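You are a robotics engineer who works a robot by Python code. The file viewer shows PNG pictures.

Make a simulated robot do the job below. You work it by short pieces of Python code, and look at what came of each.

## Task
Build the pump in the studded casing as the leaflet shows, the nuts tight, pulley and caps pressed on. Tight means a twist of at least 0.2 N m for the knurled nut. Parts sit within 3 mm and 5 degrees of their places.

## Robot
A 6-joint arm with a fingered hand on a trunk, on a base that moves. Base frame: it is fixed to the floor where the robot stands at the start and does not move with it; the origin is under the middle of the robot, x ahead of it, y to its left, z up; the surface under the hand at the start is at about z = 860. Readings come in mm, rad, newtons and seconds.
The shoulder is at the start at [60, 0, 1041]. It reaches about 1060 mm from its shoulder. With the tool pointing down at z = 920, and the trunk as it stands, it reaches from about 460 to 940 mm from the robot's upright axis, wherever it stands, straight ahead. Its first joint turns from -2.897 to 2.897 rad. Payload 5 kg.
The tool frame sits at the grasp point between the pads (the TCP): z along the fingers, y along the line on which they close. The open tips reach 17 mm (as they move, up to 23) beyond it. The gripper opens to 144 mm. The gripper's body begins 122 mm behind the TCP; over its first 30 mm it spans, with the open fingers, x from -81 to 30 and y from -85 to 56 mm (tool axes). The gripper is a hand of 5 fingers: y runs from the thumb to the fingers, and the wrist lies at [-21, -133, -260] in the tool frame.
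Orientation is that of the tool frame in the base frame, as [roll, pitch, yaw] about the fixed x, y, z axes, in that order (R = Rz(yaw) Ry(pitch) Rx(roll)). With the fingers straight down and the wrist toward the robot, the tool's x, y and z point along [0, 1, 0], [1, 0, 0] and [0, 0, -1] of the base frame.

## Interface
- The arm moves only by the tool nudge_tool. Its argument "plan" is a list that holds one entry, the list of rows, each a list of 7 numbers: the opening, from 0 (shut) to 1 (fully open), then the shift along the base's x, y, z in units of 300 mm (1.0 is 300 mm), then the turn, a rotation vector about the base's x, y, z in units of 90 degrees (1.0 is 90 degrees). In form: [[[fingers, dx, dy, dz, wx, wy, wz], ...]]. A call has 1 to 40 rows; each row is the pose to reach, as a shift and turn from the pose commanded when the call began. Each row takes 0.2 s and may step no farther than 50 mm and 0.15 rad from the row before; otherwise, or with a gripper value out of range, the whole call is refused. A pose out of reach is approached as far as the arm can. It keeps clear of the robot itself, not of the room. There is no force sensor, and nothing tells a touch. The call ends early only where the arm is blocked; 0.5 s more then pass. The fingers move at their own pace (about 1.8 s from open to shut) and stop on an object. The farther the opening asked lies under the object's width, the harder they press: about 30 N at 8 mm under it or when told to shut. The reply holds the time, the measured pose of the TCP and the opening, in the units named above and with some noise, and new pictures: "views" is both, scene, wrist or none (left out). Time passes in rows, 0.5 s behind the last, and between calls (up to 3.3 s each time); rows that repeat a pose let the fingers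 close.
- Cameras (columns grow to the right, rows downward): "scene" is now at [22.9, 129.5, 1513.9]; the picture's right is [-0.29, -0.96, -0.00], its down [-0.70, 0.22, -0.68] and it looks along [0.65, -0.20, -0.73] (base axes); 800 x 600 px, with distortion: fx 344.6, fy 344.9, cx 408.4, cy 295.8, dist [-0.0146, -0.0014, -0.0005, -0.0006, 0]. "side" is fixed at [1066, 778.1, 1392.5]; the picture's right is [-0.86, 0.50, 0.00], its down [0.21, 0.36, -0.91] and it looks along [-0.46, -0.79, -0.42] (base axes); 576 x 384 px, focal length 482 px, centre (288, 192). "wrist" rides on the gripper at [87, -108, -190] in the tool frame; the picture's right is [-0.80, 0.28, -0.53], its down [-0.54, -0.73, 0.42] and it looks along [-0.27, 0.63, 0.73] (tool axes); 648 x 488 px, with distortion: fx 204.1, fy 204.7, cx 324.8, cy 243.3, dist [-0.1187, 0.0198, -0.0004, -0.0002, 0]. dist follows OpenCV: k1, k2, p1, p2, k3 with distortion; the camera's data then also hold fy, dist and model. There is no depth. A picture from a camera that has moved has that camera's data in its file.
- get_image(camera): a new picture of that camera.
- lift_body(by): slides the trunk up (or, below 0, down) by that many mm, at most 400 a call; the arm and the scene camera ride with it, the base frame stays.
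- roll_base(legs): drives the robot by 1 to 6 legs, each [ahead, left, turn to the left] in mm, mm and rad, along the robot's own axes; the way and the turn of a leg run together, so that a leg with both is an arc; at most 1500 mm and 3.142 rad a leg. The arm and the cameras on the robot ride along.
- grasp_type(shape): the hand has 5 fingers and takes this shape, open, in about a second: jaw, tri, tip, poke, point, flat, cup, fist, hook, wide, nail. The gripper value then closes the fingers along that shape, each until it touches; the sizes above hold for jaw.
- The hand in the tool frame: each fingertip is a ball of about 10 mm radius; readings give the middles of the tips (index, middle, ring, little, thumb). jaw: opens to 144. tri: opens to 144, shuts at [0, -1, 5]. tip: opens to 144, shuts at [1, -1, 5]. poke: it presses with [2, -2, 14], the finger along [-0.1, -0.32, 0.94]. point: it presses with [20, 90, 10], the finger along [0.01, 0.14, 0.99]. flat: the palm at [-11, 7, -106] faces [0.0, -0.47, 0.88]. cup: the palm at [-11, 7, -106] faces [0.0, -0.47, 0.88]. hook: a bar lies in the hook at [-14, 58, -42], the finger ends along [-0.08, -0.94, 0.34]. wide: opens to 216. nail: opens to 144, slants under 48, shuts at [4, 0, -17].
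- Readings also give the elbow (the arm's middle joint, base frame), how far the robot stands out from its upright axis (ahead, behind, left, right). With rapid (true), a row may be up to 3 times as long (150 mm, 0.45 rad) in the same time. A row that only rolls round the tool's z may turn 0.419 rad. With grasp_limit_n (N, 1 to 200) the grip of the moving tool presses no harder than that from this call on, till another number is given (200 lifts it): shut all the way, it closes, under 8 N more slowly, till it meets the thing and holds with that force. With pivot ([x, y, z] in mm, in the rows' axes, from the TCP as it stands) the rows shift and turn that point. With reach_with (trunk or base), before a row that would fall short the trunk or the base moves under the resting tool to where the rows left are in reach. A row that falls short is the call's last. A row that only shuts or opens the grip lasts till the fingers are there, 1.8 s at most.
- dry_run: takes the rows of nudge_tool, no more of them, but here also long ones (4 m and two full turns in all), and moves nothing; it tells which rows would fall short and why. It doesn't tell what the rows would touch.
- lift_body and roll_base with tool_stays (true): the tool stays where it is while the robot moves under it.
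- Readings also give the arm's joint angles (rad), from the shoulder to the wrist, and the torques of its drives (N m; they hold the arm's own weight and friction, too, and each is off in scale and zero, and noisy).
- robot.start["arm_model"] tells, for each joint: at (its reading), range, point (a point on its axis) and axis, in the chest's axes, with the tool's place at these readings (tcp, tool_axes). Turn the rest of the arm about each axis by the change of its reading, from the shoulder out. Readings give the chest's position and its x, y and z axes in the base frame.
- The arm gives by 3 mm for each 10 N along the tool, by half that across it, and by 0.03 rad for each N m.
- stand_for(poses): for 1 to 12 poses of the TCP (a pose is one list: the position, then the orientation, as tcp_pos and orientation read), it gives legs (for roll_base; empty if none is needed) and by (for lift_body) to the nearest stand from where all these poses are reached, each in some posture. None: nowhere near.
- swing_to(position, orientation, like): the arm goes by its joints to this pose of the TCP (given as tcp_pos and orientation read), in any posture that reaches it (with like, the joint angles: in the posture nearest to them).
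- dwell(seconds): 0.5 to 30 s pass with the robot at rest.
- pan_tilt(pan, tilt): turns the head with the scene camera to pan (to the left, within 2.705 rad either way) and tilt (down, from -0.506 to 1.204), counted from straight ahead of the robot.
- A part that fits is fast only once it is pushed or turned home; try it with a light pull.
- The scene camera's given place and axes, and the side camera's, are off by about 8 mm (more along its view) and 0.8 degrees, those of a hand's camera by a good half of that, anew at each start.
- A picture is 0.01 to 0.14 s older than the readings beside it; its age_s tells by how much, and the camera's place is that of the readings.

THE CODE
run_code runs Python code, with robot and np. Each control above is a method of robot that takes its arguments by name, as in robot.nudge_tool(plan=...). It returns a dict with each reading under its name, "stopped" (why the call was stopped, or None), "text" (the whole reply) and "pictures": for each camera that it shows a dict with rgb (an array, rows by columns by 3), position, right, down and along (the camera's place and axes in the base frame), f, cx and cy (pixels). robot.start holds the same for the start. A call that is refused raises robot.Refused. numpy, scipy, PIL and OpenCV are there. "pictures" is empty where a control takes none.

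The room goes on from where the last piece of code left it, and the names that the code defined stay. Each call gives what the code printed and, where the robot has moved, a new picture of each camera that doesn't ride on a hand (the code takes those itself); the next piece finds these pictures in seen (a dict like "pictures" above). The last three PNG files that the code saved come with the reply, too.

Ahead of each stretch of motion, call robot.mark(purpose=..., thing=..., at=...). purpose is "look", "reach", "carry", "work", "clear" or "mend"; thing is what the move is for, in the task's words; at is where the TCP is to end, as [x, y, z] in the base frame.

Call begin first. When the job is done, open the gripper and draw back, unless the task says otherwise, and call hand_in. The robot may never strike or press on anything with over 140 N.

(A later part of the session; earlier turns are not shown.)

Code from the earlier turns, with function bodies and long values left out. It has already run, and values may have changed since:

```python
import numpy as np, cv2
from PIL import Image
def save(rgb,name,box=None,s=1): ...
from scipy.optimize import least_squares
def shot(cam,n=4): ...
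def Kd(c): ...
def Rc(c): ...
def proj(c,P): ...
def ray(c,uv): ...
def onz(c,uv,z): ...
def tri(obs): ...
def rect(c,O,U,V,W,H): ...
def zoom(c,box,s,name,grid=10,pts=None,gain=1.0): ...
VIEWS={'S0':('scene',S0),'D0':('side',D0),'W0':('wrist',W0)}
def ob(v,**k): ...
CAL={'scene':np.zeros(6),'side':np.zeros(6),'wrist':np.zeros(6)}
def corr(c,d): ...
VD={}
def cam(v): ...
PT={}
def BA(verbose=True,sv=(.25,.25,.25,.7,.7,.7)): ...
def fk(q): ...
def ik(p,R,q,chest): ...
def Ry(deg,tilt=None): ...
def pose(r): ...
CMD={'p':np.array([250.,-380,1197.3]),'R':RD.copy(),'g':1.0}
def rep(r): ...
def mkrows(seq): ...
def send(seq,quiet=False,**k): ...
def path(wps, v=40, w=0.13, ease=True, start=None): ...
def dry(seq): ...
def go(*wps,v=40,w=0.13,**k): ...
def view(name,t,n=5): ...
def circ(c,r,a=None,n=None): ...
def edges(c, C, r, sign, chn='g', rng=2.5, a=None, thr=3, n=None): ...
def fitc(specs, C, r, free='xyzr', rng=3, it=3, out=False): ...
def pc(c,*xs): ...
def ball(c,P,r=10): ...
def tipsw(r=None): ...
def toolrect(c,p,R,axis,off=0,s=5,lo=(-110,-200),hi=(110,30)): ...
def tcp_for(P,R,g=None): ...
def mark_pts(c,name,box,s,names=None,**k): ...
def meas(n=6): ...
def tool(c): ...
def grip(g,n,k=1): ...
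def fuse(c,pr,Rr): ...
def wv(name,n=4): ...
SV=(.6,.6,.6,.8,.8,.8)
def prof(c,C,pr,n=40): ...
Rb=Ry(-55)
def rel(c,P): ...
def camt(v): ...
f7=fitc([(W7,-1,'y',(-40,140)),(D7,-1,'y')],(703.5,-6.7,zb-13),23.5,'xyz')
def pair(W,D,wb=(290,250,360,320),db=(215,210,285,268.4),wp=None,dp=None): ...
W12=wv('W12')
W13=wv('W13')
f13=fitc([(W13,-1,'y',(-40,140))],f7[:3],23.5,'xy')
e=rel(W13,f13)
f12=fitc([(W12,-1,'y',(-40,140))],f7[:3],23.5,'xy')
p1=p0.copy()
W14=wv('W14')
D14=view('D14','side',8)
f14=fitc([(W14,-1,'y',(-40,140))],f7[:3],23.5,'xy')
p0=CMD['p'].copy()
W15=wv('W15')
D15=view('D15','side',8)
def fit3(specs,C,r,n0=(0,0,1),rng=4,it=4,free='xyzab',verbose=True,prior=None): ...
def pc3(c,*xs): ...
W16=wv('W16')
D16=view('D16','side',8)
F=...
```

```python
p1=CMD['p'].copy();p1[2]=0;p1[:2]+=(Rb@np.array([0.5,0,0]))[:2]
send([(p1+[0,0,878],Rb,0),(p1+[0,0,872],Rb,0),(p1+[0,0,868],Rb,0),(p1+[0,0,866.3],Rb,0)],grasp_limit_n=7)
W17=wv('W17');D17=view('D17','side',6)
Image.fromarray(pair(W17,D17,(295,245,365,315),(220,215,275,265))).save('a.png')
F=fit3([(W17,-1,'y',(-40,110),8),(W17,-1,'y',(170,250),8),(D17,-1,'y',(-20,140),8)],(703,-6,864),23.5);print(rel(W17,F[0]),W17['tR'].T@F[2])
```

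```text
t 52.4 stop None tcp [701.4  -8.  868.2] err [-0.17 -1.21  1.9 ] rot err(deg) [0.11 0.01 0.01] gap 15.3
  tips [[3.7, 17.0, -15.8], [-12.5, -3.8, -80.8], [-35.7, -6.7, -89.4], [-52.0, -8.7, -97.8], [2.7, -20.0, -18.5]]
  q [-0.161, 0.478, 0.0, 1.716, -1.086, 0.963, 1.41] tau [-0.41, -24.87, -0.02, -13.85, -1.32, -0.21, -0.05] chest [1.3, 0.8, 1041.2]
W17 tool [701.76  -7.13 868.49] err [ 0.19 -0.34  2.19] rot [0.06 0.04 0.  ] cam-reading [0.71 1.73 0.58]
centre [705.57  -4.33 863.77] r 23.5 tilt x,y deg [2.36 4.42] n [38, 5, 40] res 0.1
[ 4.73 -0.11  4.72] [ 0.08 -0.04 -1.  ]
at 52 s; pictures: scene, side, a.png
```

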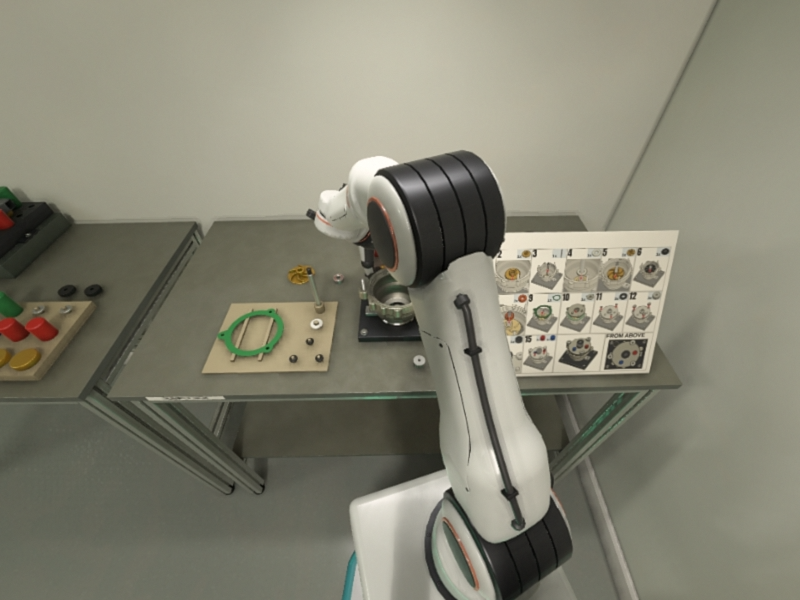

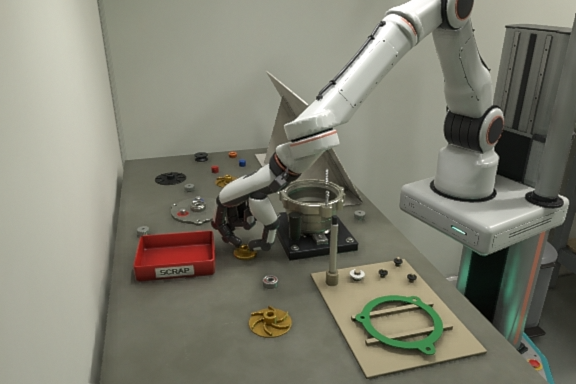

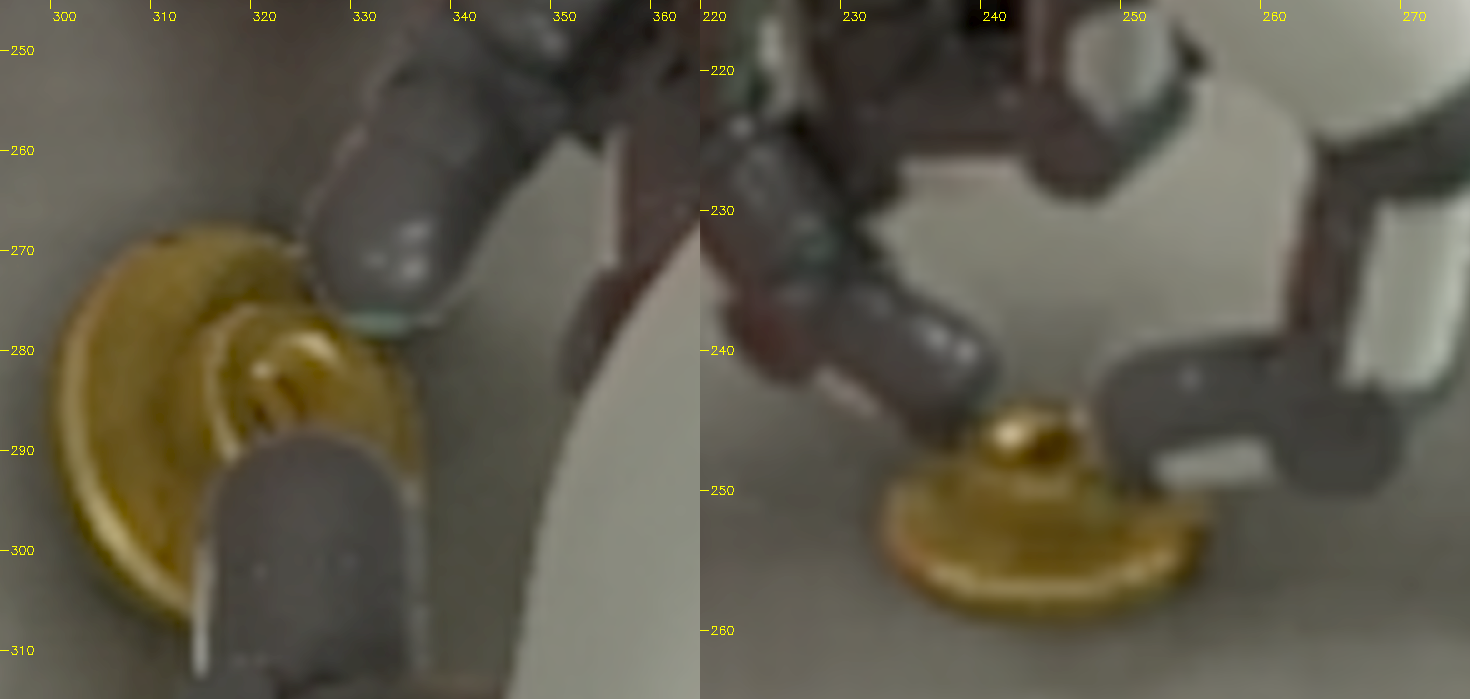

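```python
robot.mark(purpose='carry',thing='brass bush',at=[540,-3,955])
send([(p1+[0,0,871],Rb,0),(p1+[0,0,878],Rb,0),(p1+[0,0,886],Rb,0),(p1+[0,0,892],Rb,0)])
W18=wv('W18');D18=view('D18','side',6)
F=fit3([(W18,-1,'y',(-40,110),8),(W18,-1,'y',(170,250),8),(D18,-1,'y',(-20,140),8)],W18['tp']+W18['tR']@[4.7,0,4.7],23.5);print(rel(W18,F[0]),W18['tR'].T@F[2])
Image.fromarray(pair(W18,D18,(295,245,365,315),(220,205,275,255),pc3(W18,F),pc3(D18,F))).save('a.png')
```

```text
t 53.6 stop None tcp [701.8  -6.7 891.9] err [ 0.23  0.09 -0.1 ] rot err(deg) [0.04 0.1  0.01] gap 15.0
  tips [[3.7, 17.0, -15.8], [-11.9, -3.7, -82.6], [-35.9, -6.6, -93.5], [-51.8, -8.5, -100.3], [3.0, -19.4, -17.1]]
  q [-0.161, 0.447, 0.0, 1.698, -1.066, 1.004, 1.349] tau [-0.25, -26.73, 0.21, -16.13, -1.84, -0.52, 0.07] chest [1.4, 0.9, 1041.1]
W18 tool [702.42  -7.44 891.7 ] err [ 0.85 -0.65 -0.3 ] rot [-0.02  0.03  0.01] cam-reading [ 1.25 -1.48 -0.41]
centre [706.45  -5.15 885.75] r 23.5 tilt x,y deg [1.83 9.1 ] n [38, 6, 40] res 0.1
[4.62 0.43 5.94] [ 0.12 -0.11 -0.99]
at 54 s; pictures: scene, side, a.png
```

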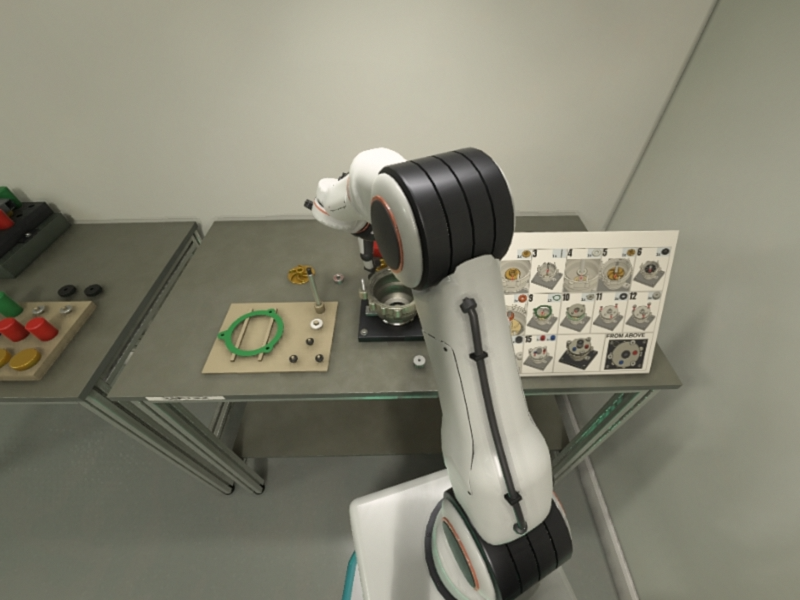

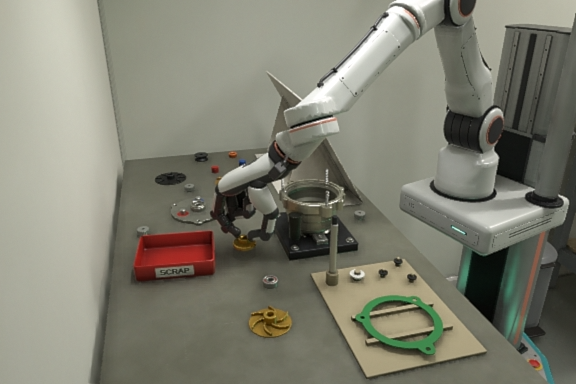

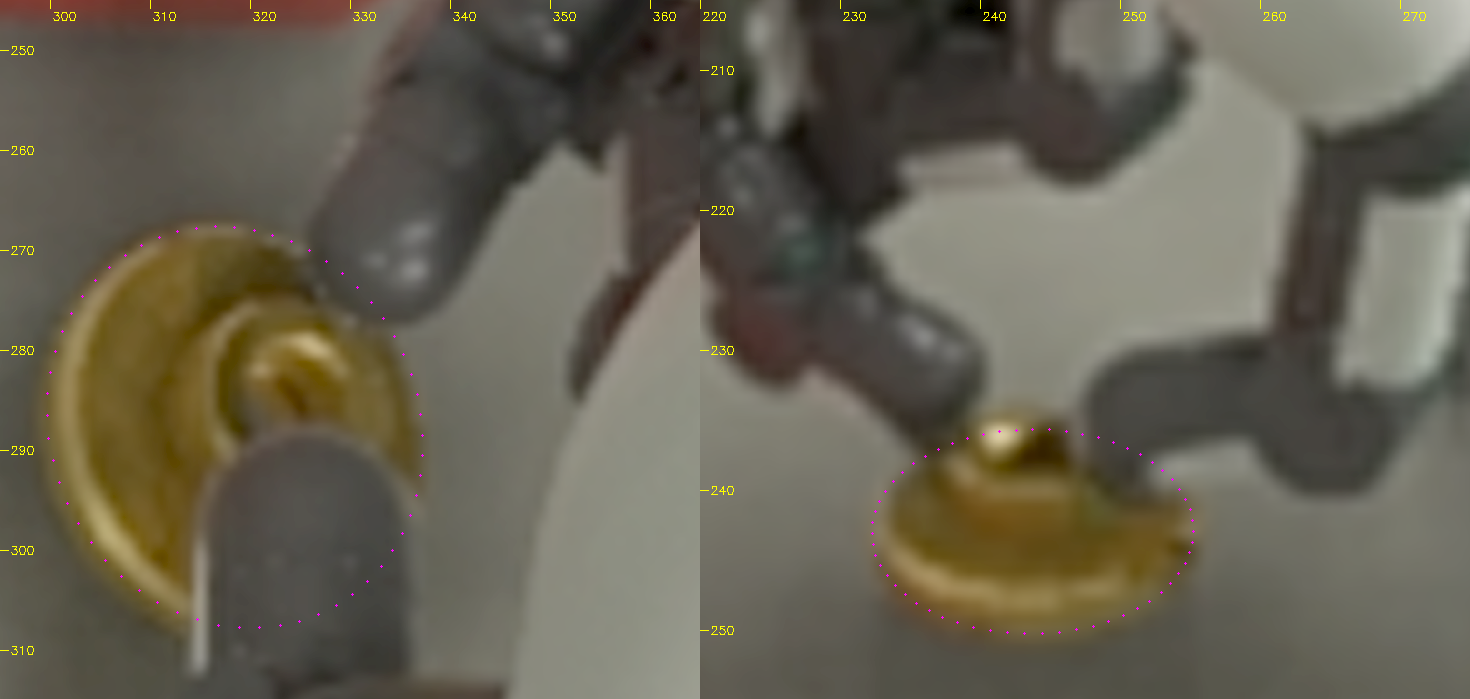

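```python
W1,W2,W6=cam('W1'),cam('W2'),cam('W6')
hole=fitc([(W1,1,'g'),(W2,1,'g'),(W6,1,'g',(150,370))],(544.3,-2,887),24.4)
rimi=fitc([(W1,1,'g'),(W2,1,'g')],(544,-2,959),53,rng=3)
AXIS=(hole[:2]+rimi[:2])/2;print(AXIS)
R1=Ry(-60);gb=np.array([4.7,0,0])
def over(xy,z,R,g): 
    p=np.array([xy[0],xy[1],0.])-R@g;p[2]=z;return p
p=CMD['p']
go((p+[-5,0,60],None,None),(p+[-50,0,122],None,None),(over(AXIS+[25,0],1015,R1,gb),R1,None),(over(AXIS,1000,R1,gb),None,None),(over(AXIS,968,R1,gb),None,None),v=28)
W19=wv('W19');D19=view('D19','side',6)
mark_pts(W19,'w.png',(220,220,380,400),7,gain=1.4);zoom(D19,(265,140,365,230),10,'d.png',gain=1.3);
```

```text
circle [543.43  -1.23 886.7   24.41] n [90, 90, 54] res 0.1
circle [543.07  -1.47 958.78  53.26] n [90, 87] res 0.18
[543.25  -1.35]
t 56.7 stop None tcp [538.3  -3.3 967.4] err [-0.88  0.4  -0.6 ] rot err(deg) [-0.34  0.07  0.02] gap 15.0
  tips [[3.7, 17.0, -15.8], [-11.9, -3.7, -82.6], [-35.9, -6.6, -93.5], [-51.8, -8.5, -100.3], [3.0, -19.4, -17.1]]
  q [-0.255, -0.028, 0.0, 2.112, -1.084, 1.189, 1.375] tau [-0.83, -16.6, -0.14, -15.52, -2.2, -0.35, 0.03] chest [0.7, 1.0, 1040.6]
W19 tool [538.59  -3.01 967.38] err [-0.6   0.69 -0.62] rot [-0.26  0.08 -0.02] cam-reading [ 0.57  0.58 -0.04]
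at 57 s; pictures: scene, side, w.png, d.png
```

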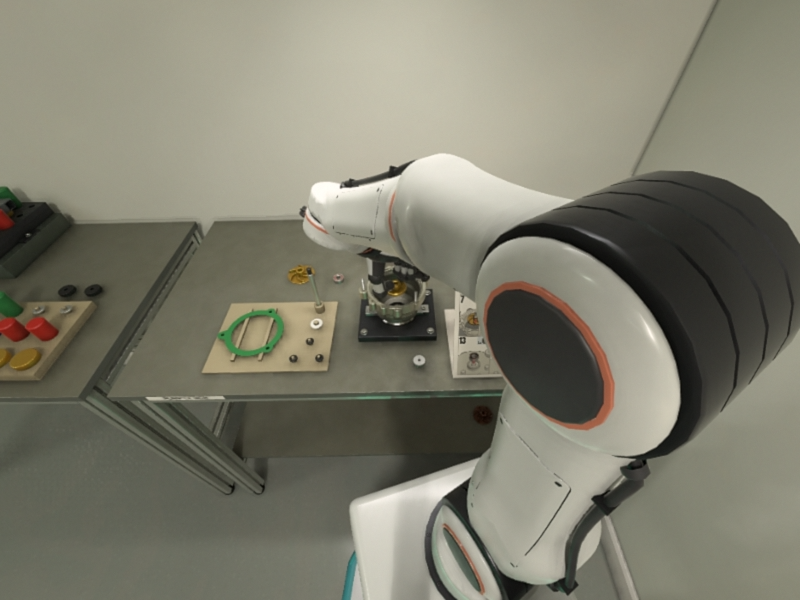

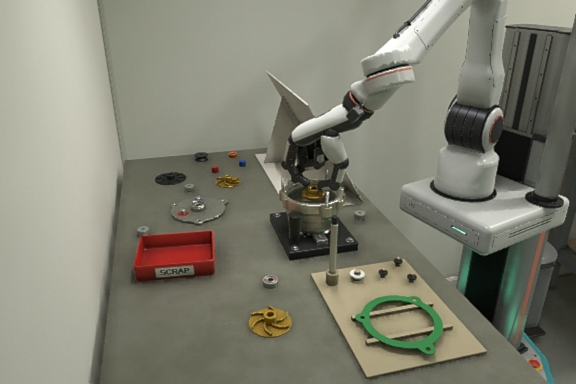

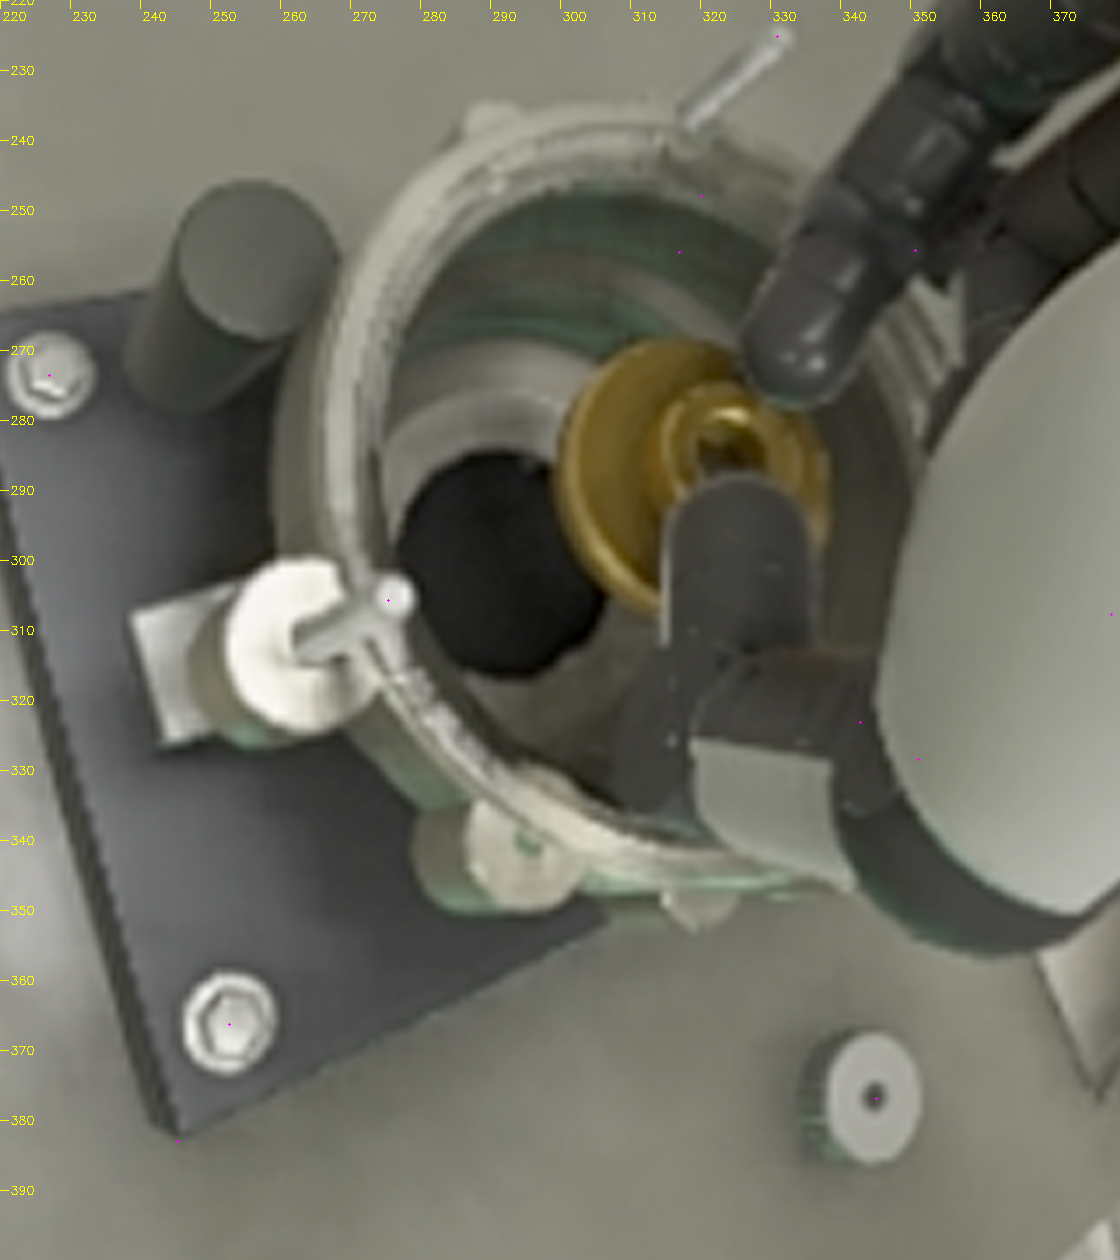

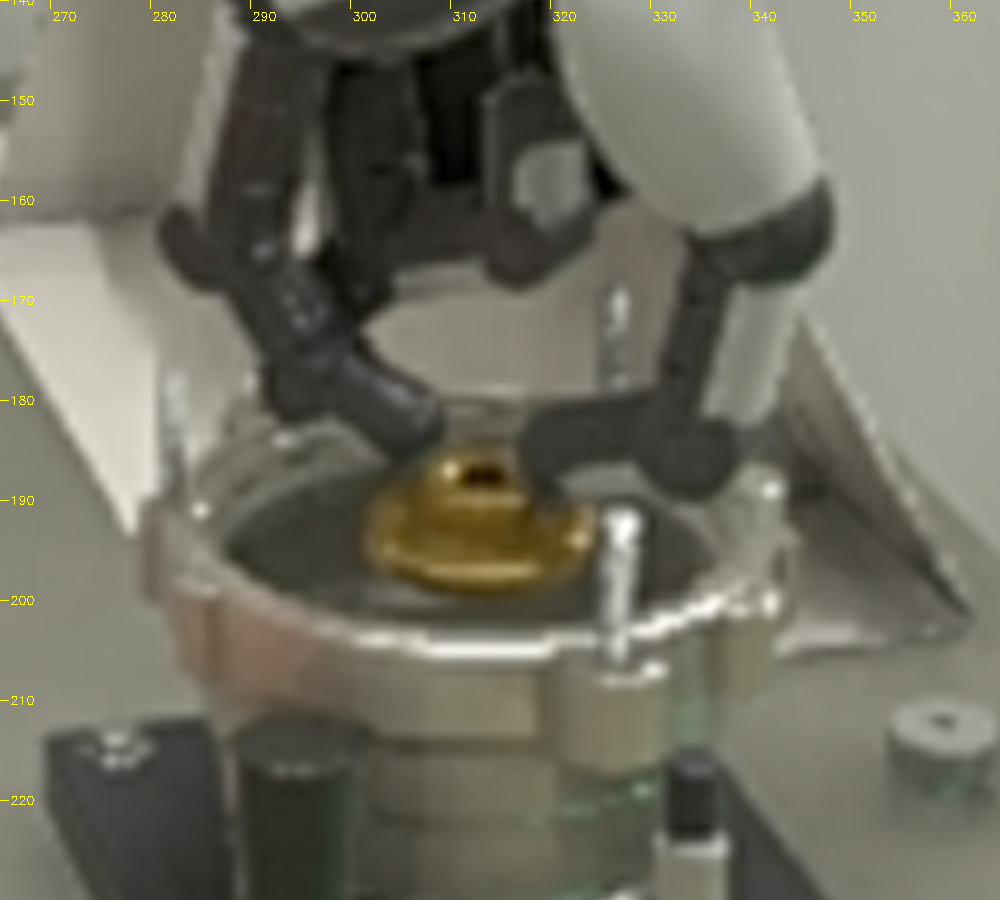

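```python
ob('W19',st1=(276,305.1),st2=(331.3,224.9),nut1=(345,376.6),pFL=(245.7,382.7),scFL=(253,366),scBL=(227.6,273.6))
BA(False,SV);print(CAL['wrist'],VD['W19'])
W1,W2,W3,W6,W7,W19,D19=[cam(v) for v in ['W1','W2','W3','W6','W7','W19','D19']];S19=view('S19','scene',8)
hole=fitc([(W1,1,'g'),(W2,1,'g'),(W6,1,'g',(150,370)),(W19,1,'g',(160,330))],hole[:3],24.4)
rimi=fitc([(W1,1,'g'),(W2,1,'g')],rimi[:3],53,rng=3)
LM={}
LM['wFL']=(fitc([(c,-1,'g') for c in (W1,W2,W6,W19)],PT['scFL']-[0,0,1],8,rng=2),-1,'g')
LM['wBL']=(fitc([(c,-1,'g') for c in (W2,W3,W6,W7,W19)],PT['scBL']-[0,0,1],8,rng=2),-1,'g')
LM['nut1']=(fitc([(c,-1,'g') for c in (W0c for W0c in [cam('W0'),W1,W6,W19,cam('S0')])],PT['nut1'],12.5,rng=2),-1,'g')
AXIS=(hole[:2]+rimi[:2])/2;print(AXIS)
P0=np.r_[AXIS,963]
F=fitc([(W19,-1,'y',(-45,100)),(W19,-1,'y',(215,260)),(D19,-1,'y',(-20,140)),(S19,-1,'y',(110,250))],P0,23.5,'xyz',rng=3)
print('off',F[:2]-AXIS,rel(camt('W19'),F))
h=fitc([(D19,1,'g')],np.r_[F[:2],976.5],6.4,'xz',rng=2)
a=pair(W19,D19,(285,255,355,325),(285,170,335,220),pc(W19,F),pc(D19,F));b=zoom(S19,(375,265,420,310),700/45,None,gain=1.5,pts=pc(S19,F))
Image.fromarray(np.hstack([a,b[:699]])).save('a.png')
```

```text
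[-1.28 -0.86 -1.92  1.46 -1.72  4.11] [-0.17  0.12 -0.25 -0.01 -0.05  0.01]
circle [543.16  -1.42 886.16  24.39] n [90, 90, 54, 34] res 0.1
circle [542.78  -1.66 958.35  53.25] n [90, 87] res 0.11
circle [505.83  87.97 879.84   7.81] n [90, 90, 90, 90] res 0.1
circle [621.49  55.48 879.52   7.95] n [90, 90, 90, 90, 90] res 0.1
circle [400.46 -10.33 873.27  12.73] n [90, 90, 90, 90, 90] res 0.1
[542.97  -1.54]
circle [542.22   0.44 959.39  23.5 ] n [37, 1, 40, 35] res 0.2
off [-0.75  1.98] [ 4.76 -0.9   8.01]
circle [540.52   0.44 973.28   6.4 ] n [90] res 0.11
at 57 s; pictures: none, as the robot has not moved
```

```python
print(a.shape,b.shape)
Image.fromarray(np.hstack([a[:690],b[:690]])).resize((1900,int(690*1900/(a.shape[1]+b.shape[1])))).save('c.png')
```

```text
(699, 1400, 3) (700, 700, 3)
at 57 s; pictures: c.png
```

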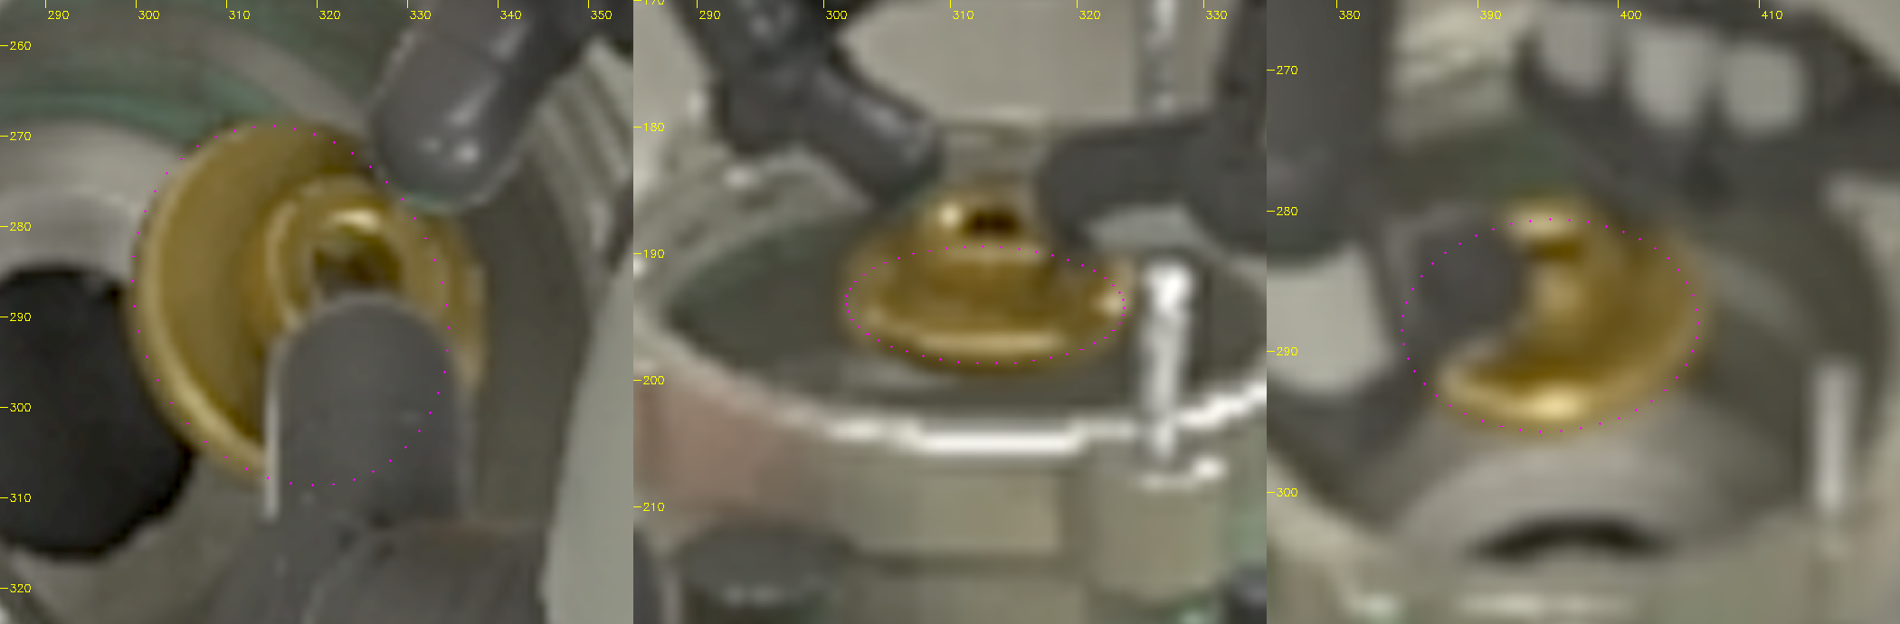

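```python
def locate(v,names=None,extra=(),rng=2.0,verbose=True):
    t,c0=VIEWS[v];d=np.zeros(6);items=[LM[n] for n in (names or LM)]+list(extra)
    for it in range(3):
        c=corr(c0,CAL[t]+d);E=[]
        for L in items:
            x=L[0];u=proj(c,x[:3]);h,w=c['rgb'].shape[:2]
            if not(25<u[0]<w-15 and 15<u[1]<h-15): continue
            a,p,N=edges(c,x[:3],x[3],L[1],L[2],rng if it==0 else 1.0,L[3] if len(L)>3 else None,thr=8)
            if len(a)>(35 if len(L)<4 else 8): E.append((x,a,p,N))
        def f(d):
            cc=corr(c0,CAL[t]+d)
            return np.concatenate([((proj(cc,circ(x[:3],x[3],a))-p)*N).sum(1) for x,a,p,N in E]+[d/np.array(SV)*.6])
        s=least_squares(f,d,loss='cauchy',f_scale=.35);d=s.x
    VD[v]=d;c=camt(v) if t=='wrist' else cam(v)
    if verbose: print(v,'located by',len(E),'d',d,'res',round(float(np.median(np.abs(s.fun))),2),*(['tool',c['tp'],'err',c['tp']-c['cmd'][0]] if 'cmd' in c else []))
    return c
c=locate('W19')
p=CMD['p']+[.75,-1.8,0]
send([(p+[0,0,-4],R1,0),(p+[0,0,-9],R1,0),(p+[0,0,-12],R1,0)])
wv('W20');W20=locate('W20');D20=view('D20','side',6)
F=fitc([(W20,-1,'y',(-45,100)),(D20,-1,'y',(-20,140))],W20['tp']+W20['tR']@[4.7,-.5,8],23.5,'xyz',rng=2)
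print('off',F[:2]-AXIS,rel(W20,F))
Image.fromarray(pair(W20,D20,(270,240,370,350),(275,160,355,220),pc(W20,F),pc(D20,F))).save('a.png')
```

```text
W19 located by 3 d [-0.06 -0.16 -0.45 -0.12  0.17  0.09] res 0.1 tool [538.71  -2.73 967.74] err [-0.47  0.97 -0.26]
t 57.6 stop None tcp [539.7  -6.1 956.2] err [-0.23 -0.6   0.2 ] rot err(deg) [-0.34  0.07  0.02] gap 15.0
  tips [[3.7, 17.0, -15.8], [-11.9, -3.7, -82.6], [-35.9, -6.6, -93.5], [-51.8, -8.5, -100.3], [3.0, -19.4, -17.1]]
  q [-0.248, -0.01, 0.0, 2.124, -1.087, 1.159, 1.403] tau [0.0, -17.16, 0.17, -15.84, -2.01, -0.44, -0.02] chest [0.8, 0.9, 1040.6]
W20 tool [540.32  -5.58 955.77] err [ 0.39 -0.08 -0.23] rot [-0.34  0.11  0.02] cam-reading [ 1.23  1.04 -0.86]
W20 located by 3 d [-0.35  0.08 -0.66 -0.91  0.    0.  ] res 0.1 tool [540.39  -4.88 956.03] err [0.46 0.62 0.03]
circle [543.04  -1.4  948.36  23.5 ] n [35, 40] res 0.18
off [0.06 0.14] [ 4.07 -1.72  7.64]
at 58 s; pictures: scene, side, a.png
```

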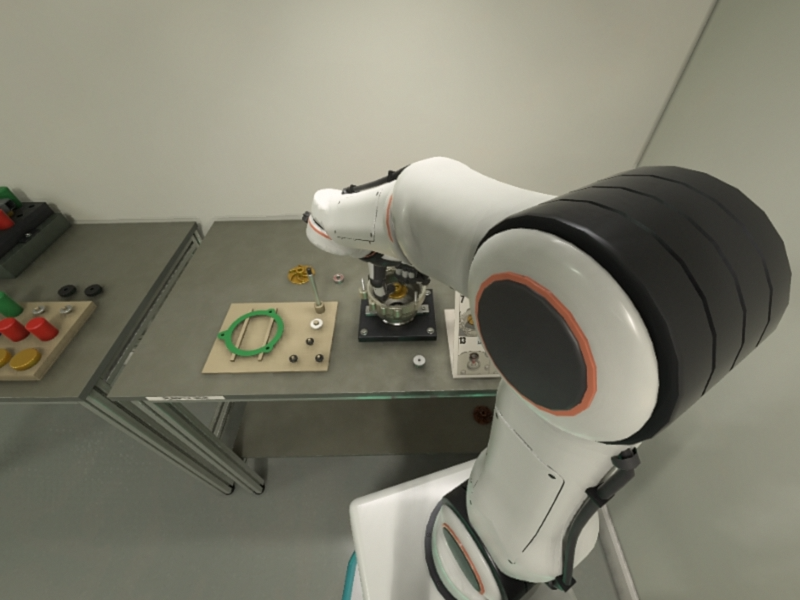

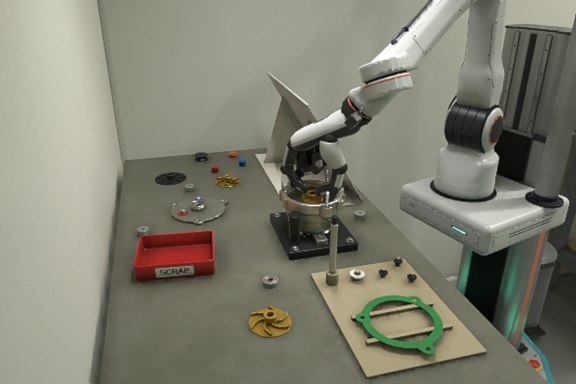

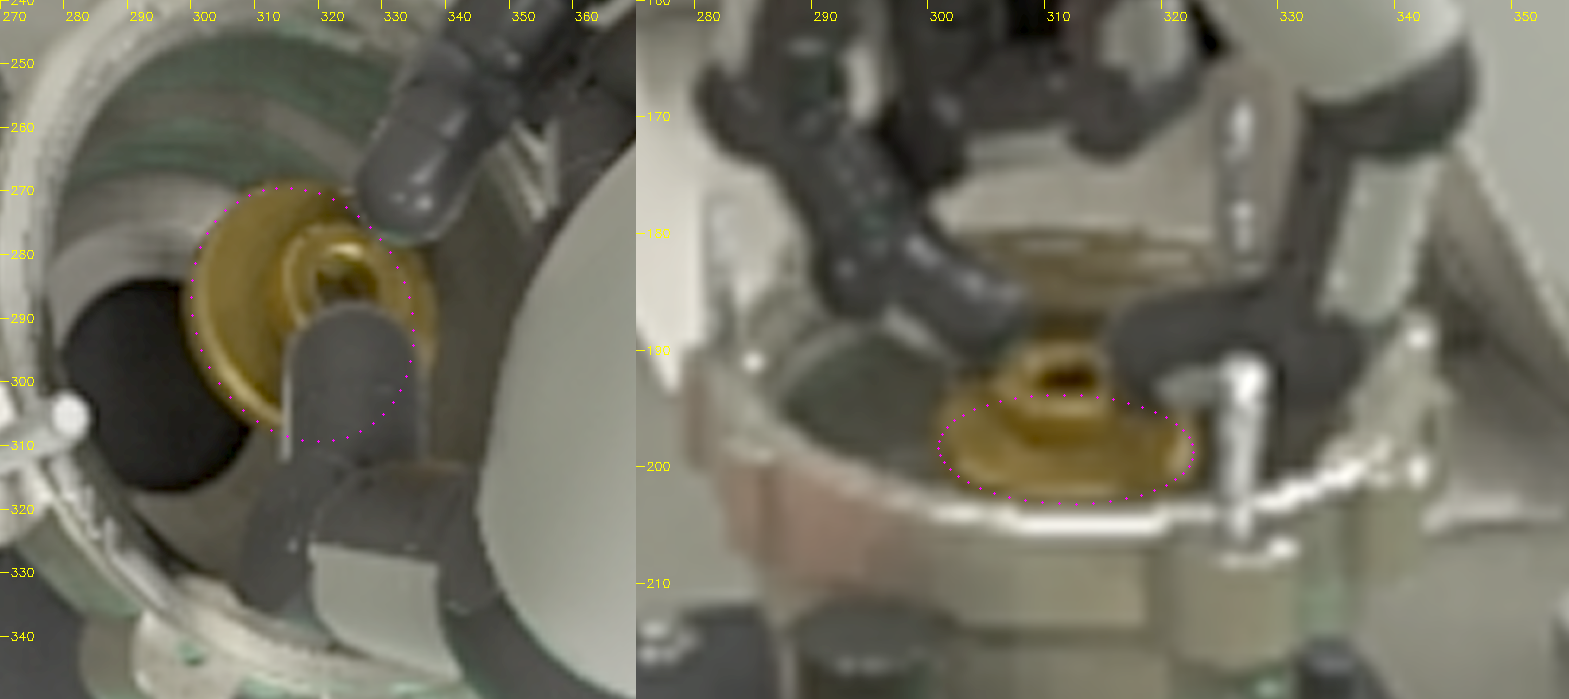

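```python
robot.mark(purpose='clear',thing='brass bush',at=[540,-5,956])
send([(CMD['p'],R1,0.16)]*2)
wv('W21');W21=locate('W21');S21=view('S21','scene',6)
def bushpts(c,xy,z0): return prof(c,xy,[(23.3,z0+6.3),(11.5,z0+16),(6.4,z0+16.5)],30)
zp=PT['pFL'][2];print(zp)
a=zoom(W21,(270,260,340,330),10,None,gain=2);b=zoom(W21,(270,260,340,330),10,None,gain=2,pts=bushpts(W21,AXIS,zp))
Image.fromarray(np.hstack([a,b])).save('b.png')
```

```text
t 59.1 stop None tcp [540.5  -4.6 956.2] err [0.57 0.9  0.2 ] rot err(deg) [-0.34  0.07  0.02] gap 23.6
  tips [[2.8, 21.2, -15.9], [-13.0, -4.7, -69.3], [-35.6, -9.5, -78.9], [-52.3, -11.3, -89.1], [3.2, -23.9, -17.5]]
  q [-0.248, -0.012, 0.0, 2.124, -1.087, 1.161, 1.403] tau [-0.49, -16.21, 0.23, -15.03, -2.02, -0.3, 0.0] chest [0.7, 1.0, 1040.6]
W21 tool [540.16  -4.99 955.74] err [ 0.23  0.51 -0.26] rot [-0.31  0.07  0.01] cam-reading [-0.67 -0.78 -0.91]
W21 located by 3 d [ 0.05 -0.31 -0.96 -0.09  1.44  0.75] res 0.1 tool [540.32  -4.48 956.6 ] err [0.39 1.02 0.6 ]
878.0491869982457
at 59 s; pictures: scene, side, b.png
```

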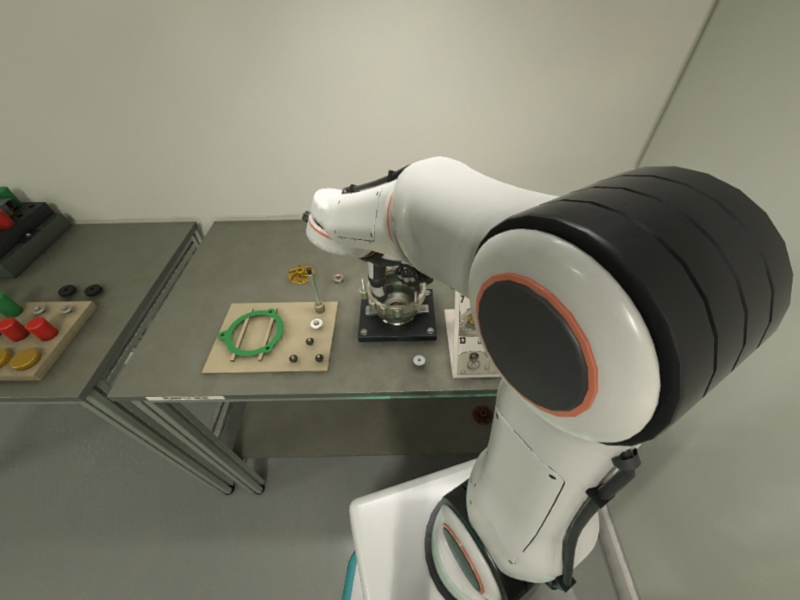

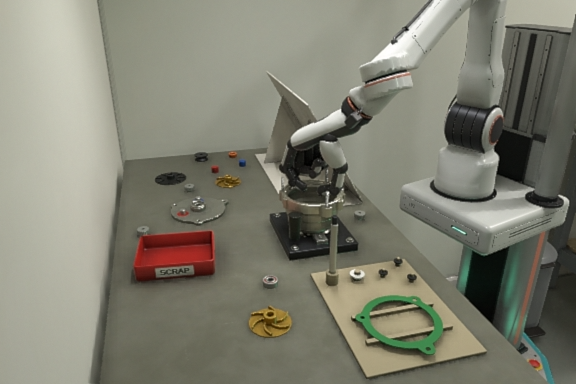

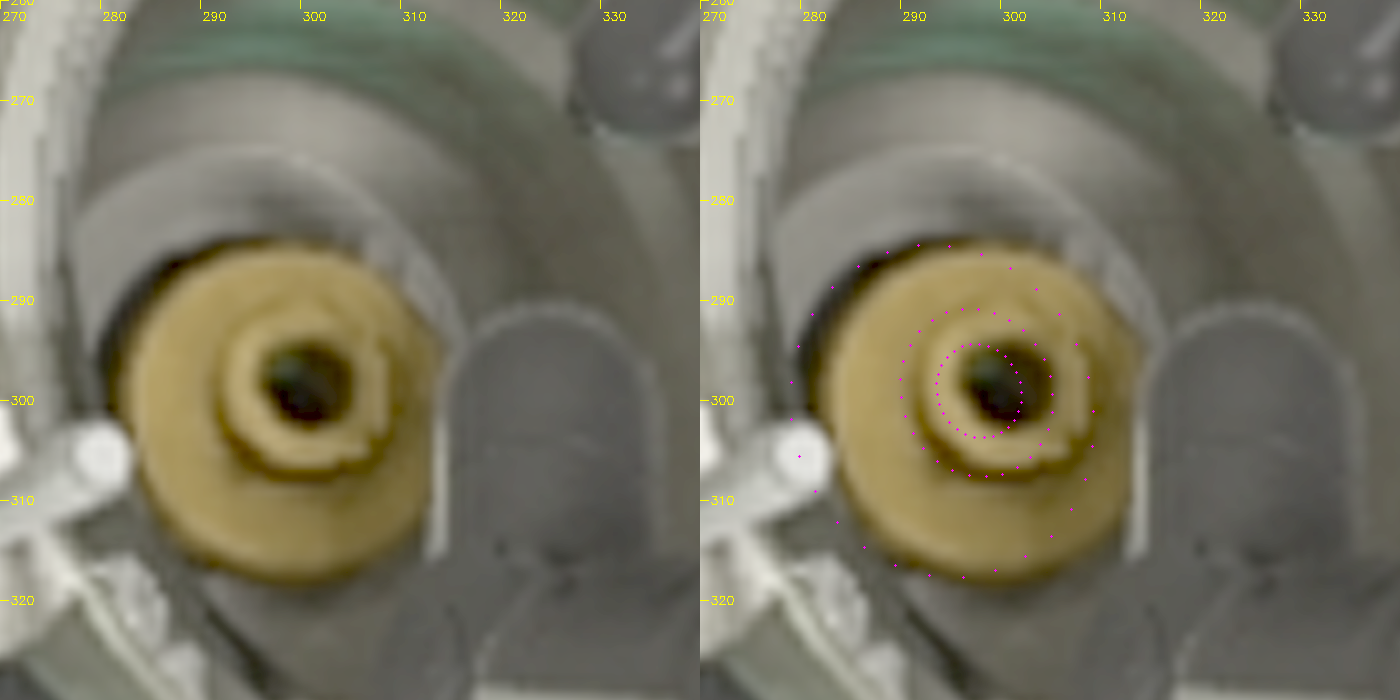

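```python
def bush_pose(specs,hubs,x0):
    # x0: centre of the flange's mid plane, slopes a,b ; hubs: cameras that see the bore
    x=np.array(x0,float)
    for it in range(4):
        n=np.r_[x[3:5],1];n/=np.linalg.norm(n);rg=[4,2,1.3,1.3][it]
        E=[(c,0,23.6)+edges(c,x[:3],23.6,-1,'y',rg,ar,thr=6,n=n) for c,ar in specs]+[(c,13.3,6.6)+edges(c,x[:3]+13.3*n,6.6,1,'g',rg,None,thr=6,n=n) for c in hubs]
        def f(z):
            n=np.r_[z[3:5],1];n/=np.linalg.norm(n)
            low=z[2]-3.2*n[2]-22.5*np.hypot(n[0],n[1])
            return np.concatenate([((proj(c,circ(z[:3]+h*n,r,a,n))-p)*N).sum(1) for c,h,r,a,p,N in E]+[[(low-zp)*1.0]*6])
        s=least_squares(f,x,loss='cauchy',f_scale=.3);x=s.x
    n=np.r_[x[3:5],1];n/=np.linalg.norm(n)
    print('centre',x[:3],'off',x[:2]-AXIS,'tilt',np.degrees(np.arctan(x[3:5])),'top',x[:3]+13.3*n,'res',np.median(np.abs(s.fun)))
    return x[:3],n
BP=bush_pose([(W21,(-100,190))],[W21],np.r_[AXIS+[-3,-2],886,.15,.1])
zoom(W21,(270,260,340,330),12,'c.png',gain=2,pts=np.r_[pc3(W21,(BP[0],23.6,BP[1]),(BP[0]+13.3*BP[1],6.6,BP[1])),pc(W21,hole)]);
print(PT['shaft'],PT['wpeg'])
zoom(cam('D0'),(315,205,350,290),14,'d.png',gain=1.3,pts=prof(cam('D0'),PT['shaft'],[(5,PT['shaft'][2]),(6,PT['shaft'][2]-13),(6,885),(12,885)],24));
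```

```text
centre [539.47  -5.57 887.22] off [-3.51 -4.03] tilt [10.49 12.15] top [541.83  -2.82 900.01] res 0.10096020981945825
[ 613.98  175.8  1003.56] [565.65 189.74 881.07]
at 59 s; pictures: c.png, d.png
```

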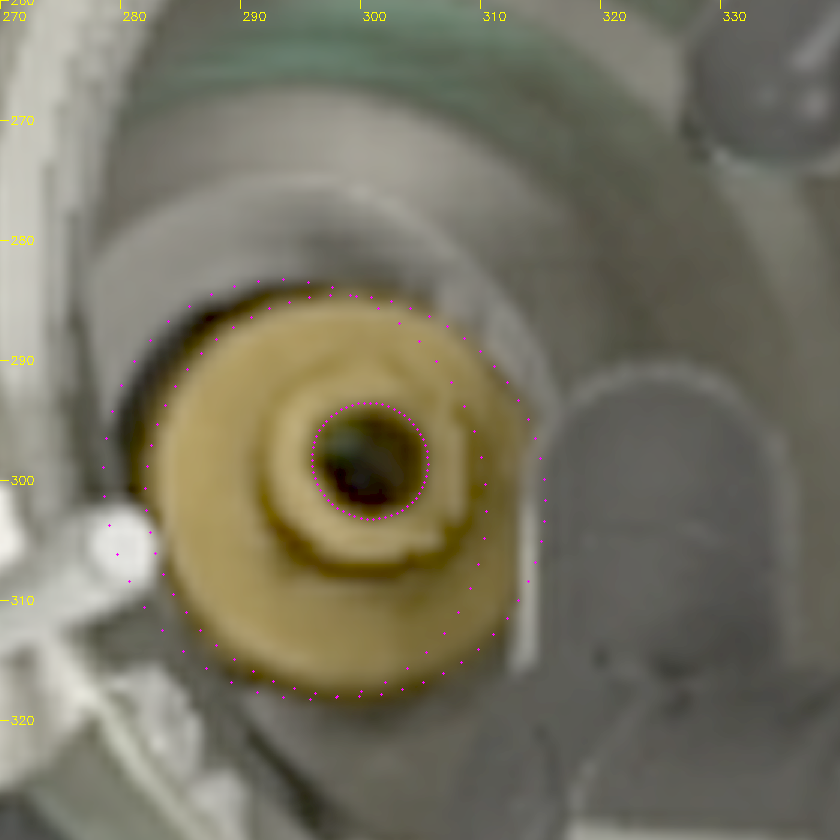

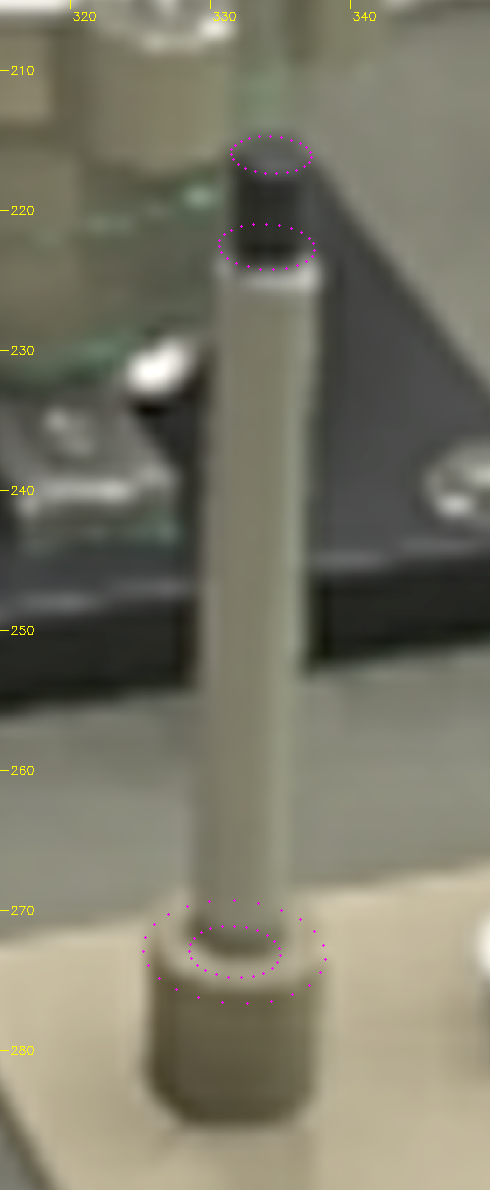

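```python
SH=PT['shaft'][:2].copy()
robot.mark(purpose='reach',thing='shaft',at=[SH[0],SH[1],969])
p=CMD['p']
go((p+[0,0,45],None,None),((552,20,1042),None,0.3),v=30)
wv('W22');W22=locate('W22')
r=robot.grasp_type(shape='tri');CMD['g']=1.0
go((np.r_[SH-[15,40],1048],None,0.5),(np.r_[SH,1030],None,0.3),(np.r_[SH,1000],None,0.25),v=35)
wv('W23');W23=cam('W23');D23=view('D23','side');T=tipsw()
a=zoom(W22,(245,280,315,350),10,None,gain=1.6,pts=np.r_[pc3(W22,(BP[0],23.6,BP[1]),(BP[0]+13.3*BP[1],6.6,BP[1]))])
Image.fromarray(np.hstack([a[:699],zoom(W23,(270,230,380,340),700/110,None,gain=1.6,pts=proj(W23,PT['shaft']))[:699],zoom(D23,(290,150,380,290),5,None,gain=1.3)[:699]])).save('a.png')
```

```text
t 60.7 stop None tcp [ 553.    20.9 1043.2] err [1.  0.9 1.2] rot err(deg) [-0.45  0.14  0.02] gap 39.2
  tips [[2.8, 32.2, -15.6], [-13.0, -5.2, -66.6], [-35.6, -9.5, -78.9], [-51.8, -11.7, -88.3], [1.6, -33.6, -16.8]]
  q [-0.302, -0.04, 0.0, 1.932, -1.093, 1.403, 1.196] tau [-0.04, -16.04, -0.34, -16.28, -2.18, -0.83, -0.08] chest [0.7, 1.1, 1040.5]
W22 tool [ 553.4    21.14 1043.08] err [1.4  1.14 1.08] rot [-0.4  0.1 -0. ] cam-reading [ 0.8   0.48 -0.24]
W22 located by 3 d [ 0.32  0.03 -0.43 -0.23  0.24  1.23] res 0.1 tool [ 553.16   21.24 1043.55] err [1.16 1.24 1.55]
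t 64.6 stop None tcp [ 615.8  176.  1000.4] err [1.82 0.2  0.4 ] rot err(deg) [0.03 0.02 0.02] gap 35.0
  tips [[13.0, 28.5, 6.1], [-11.8, 27.9, 5.3], [-35.3, -10.2, -79.0], [-52.3, -12.1, -86.7], [-0.2, -28.9, 4.9]]
  q [-0.536, 0.314, 0.0, 1.604, -1.127, 1.55, 1.339] tau [-0.12, -23.9, 0.04, -15.31, -2.32, -0.44, -0.02] chest [1.8, 0.6, 1040.5]
W23 tool [ 615.97  176.4  1000.66] err [1.99 0.6  0.66] rot [0.02 0.05 0.06] cam-reading [0.34 0.8  0.52]
at 65 s; pictures: scene, side, a.png
```

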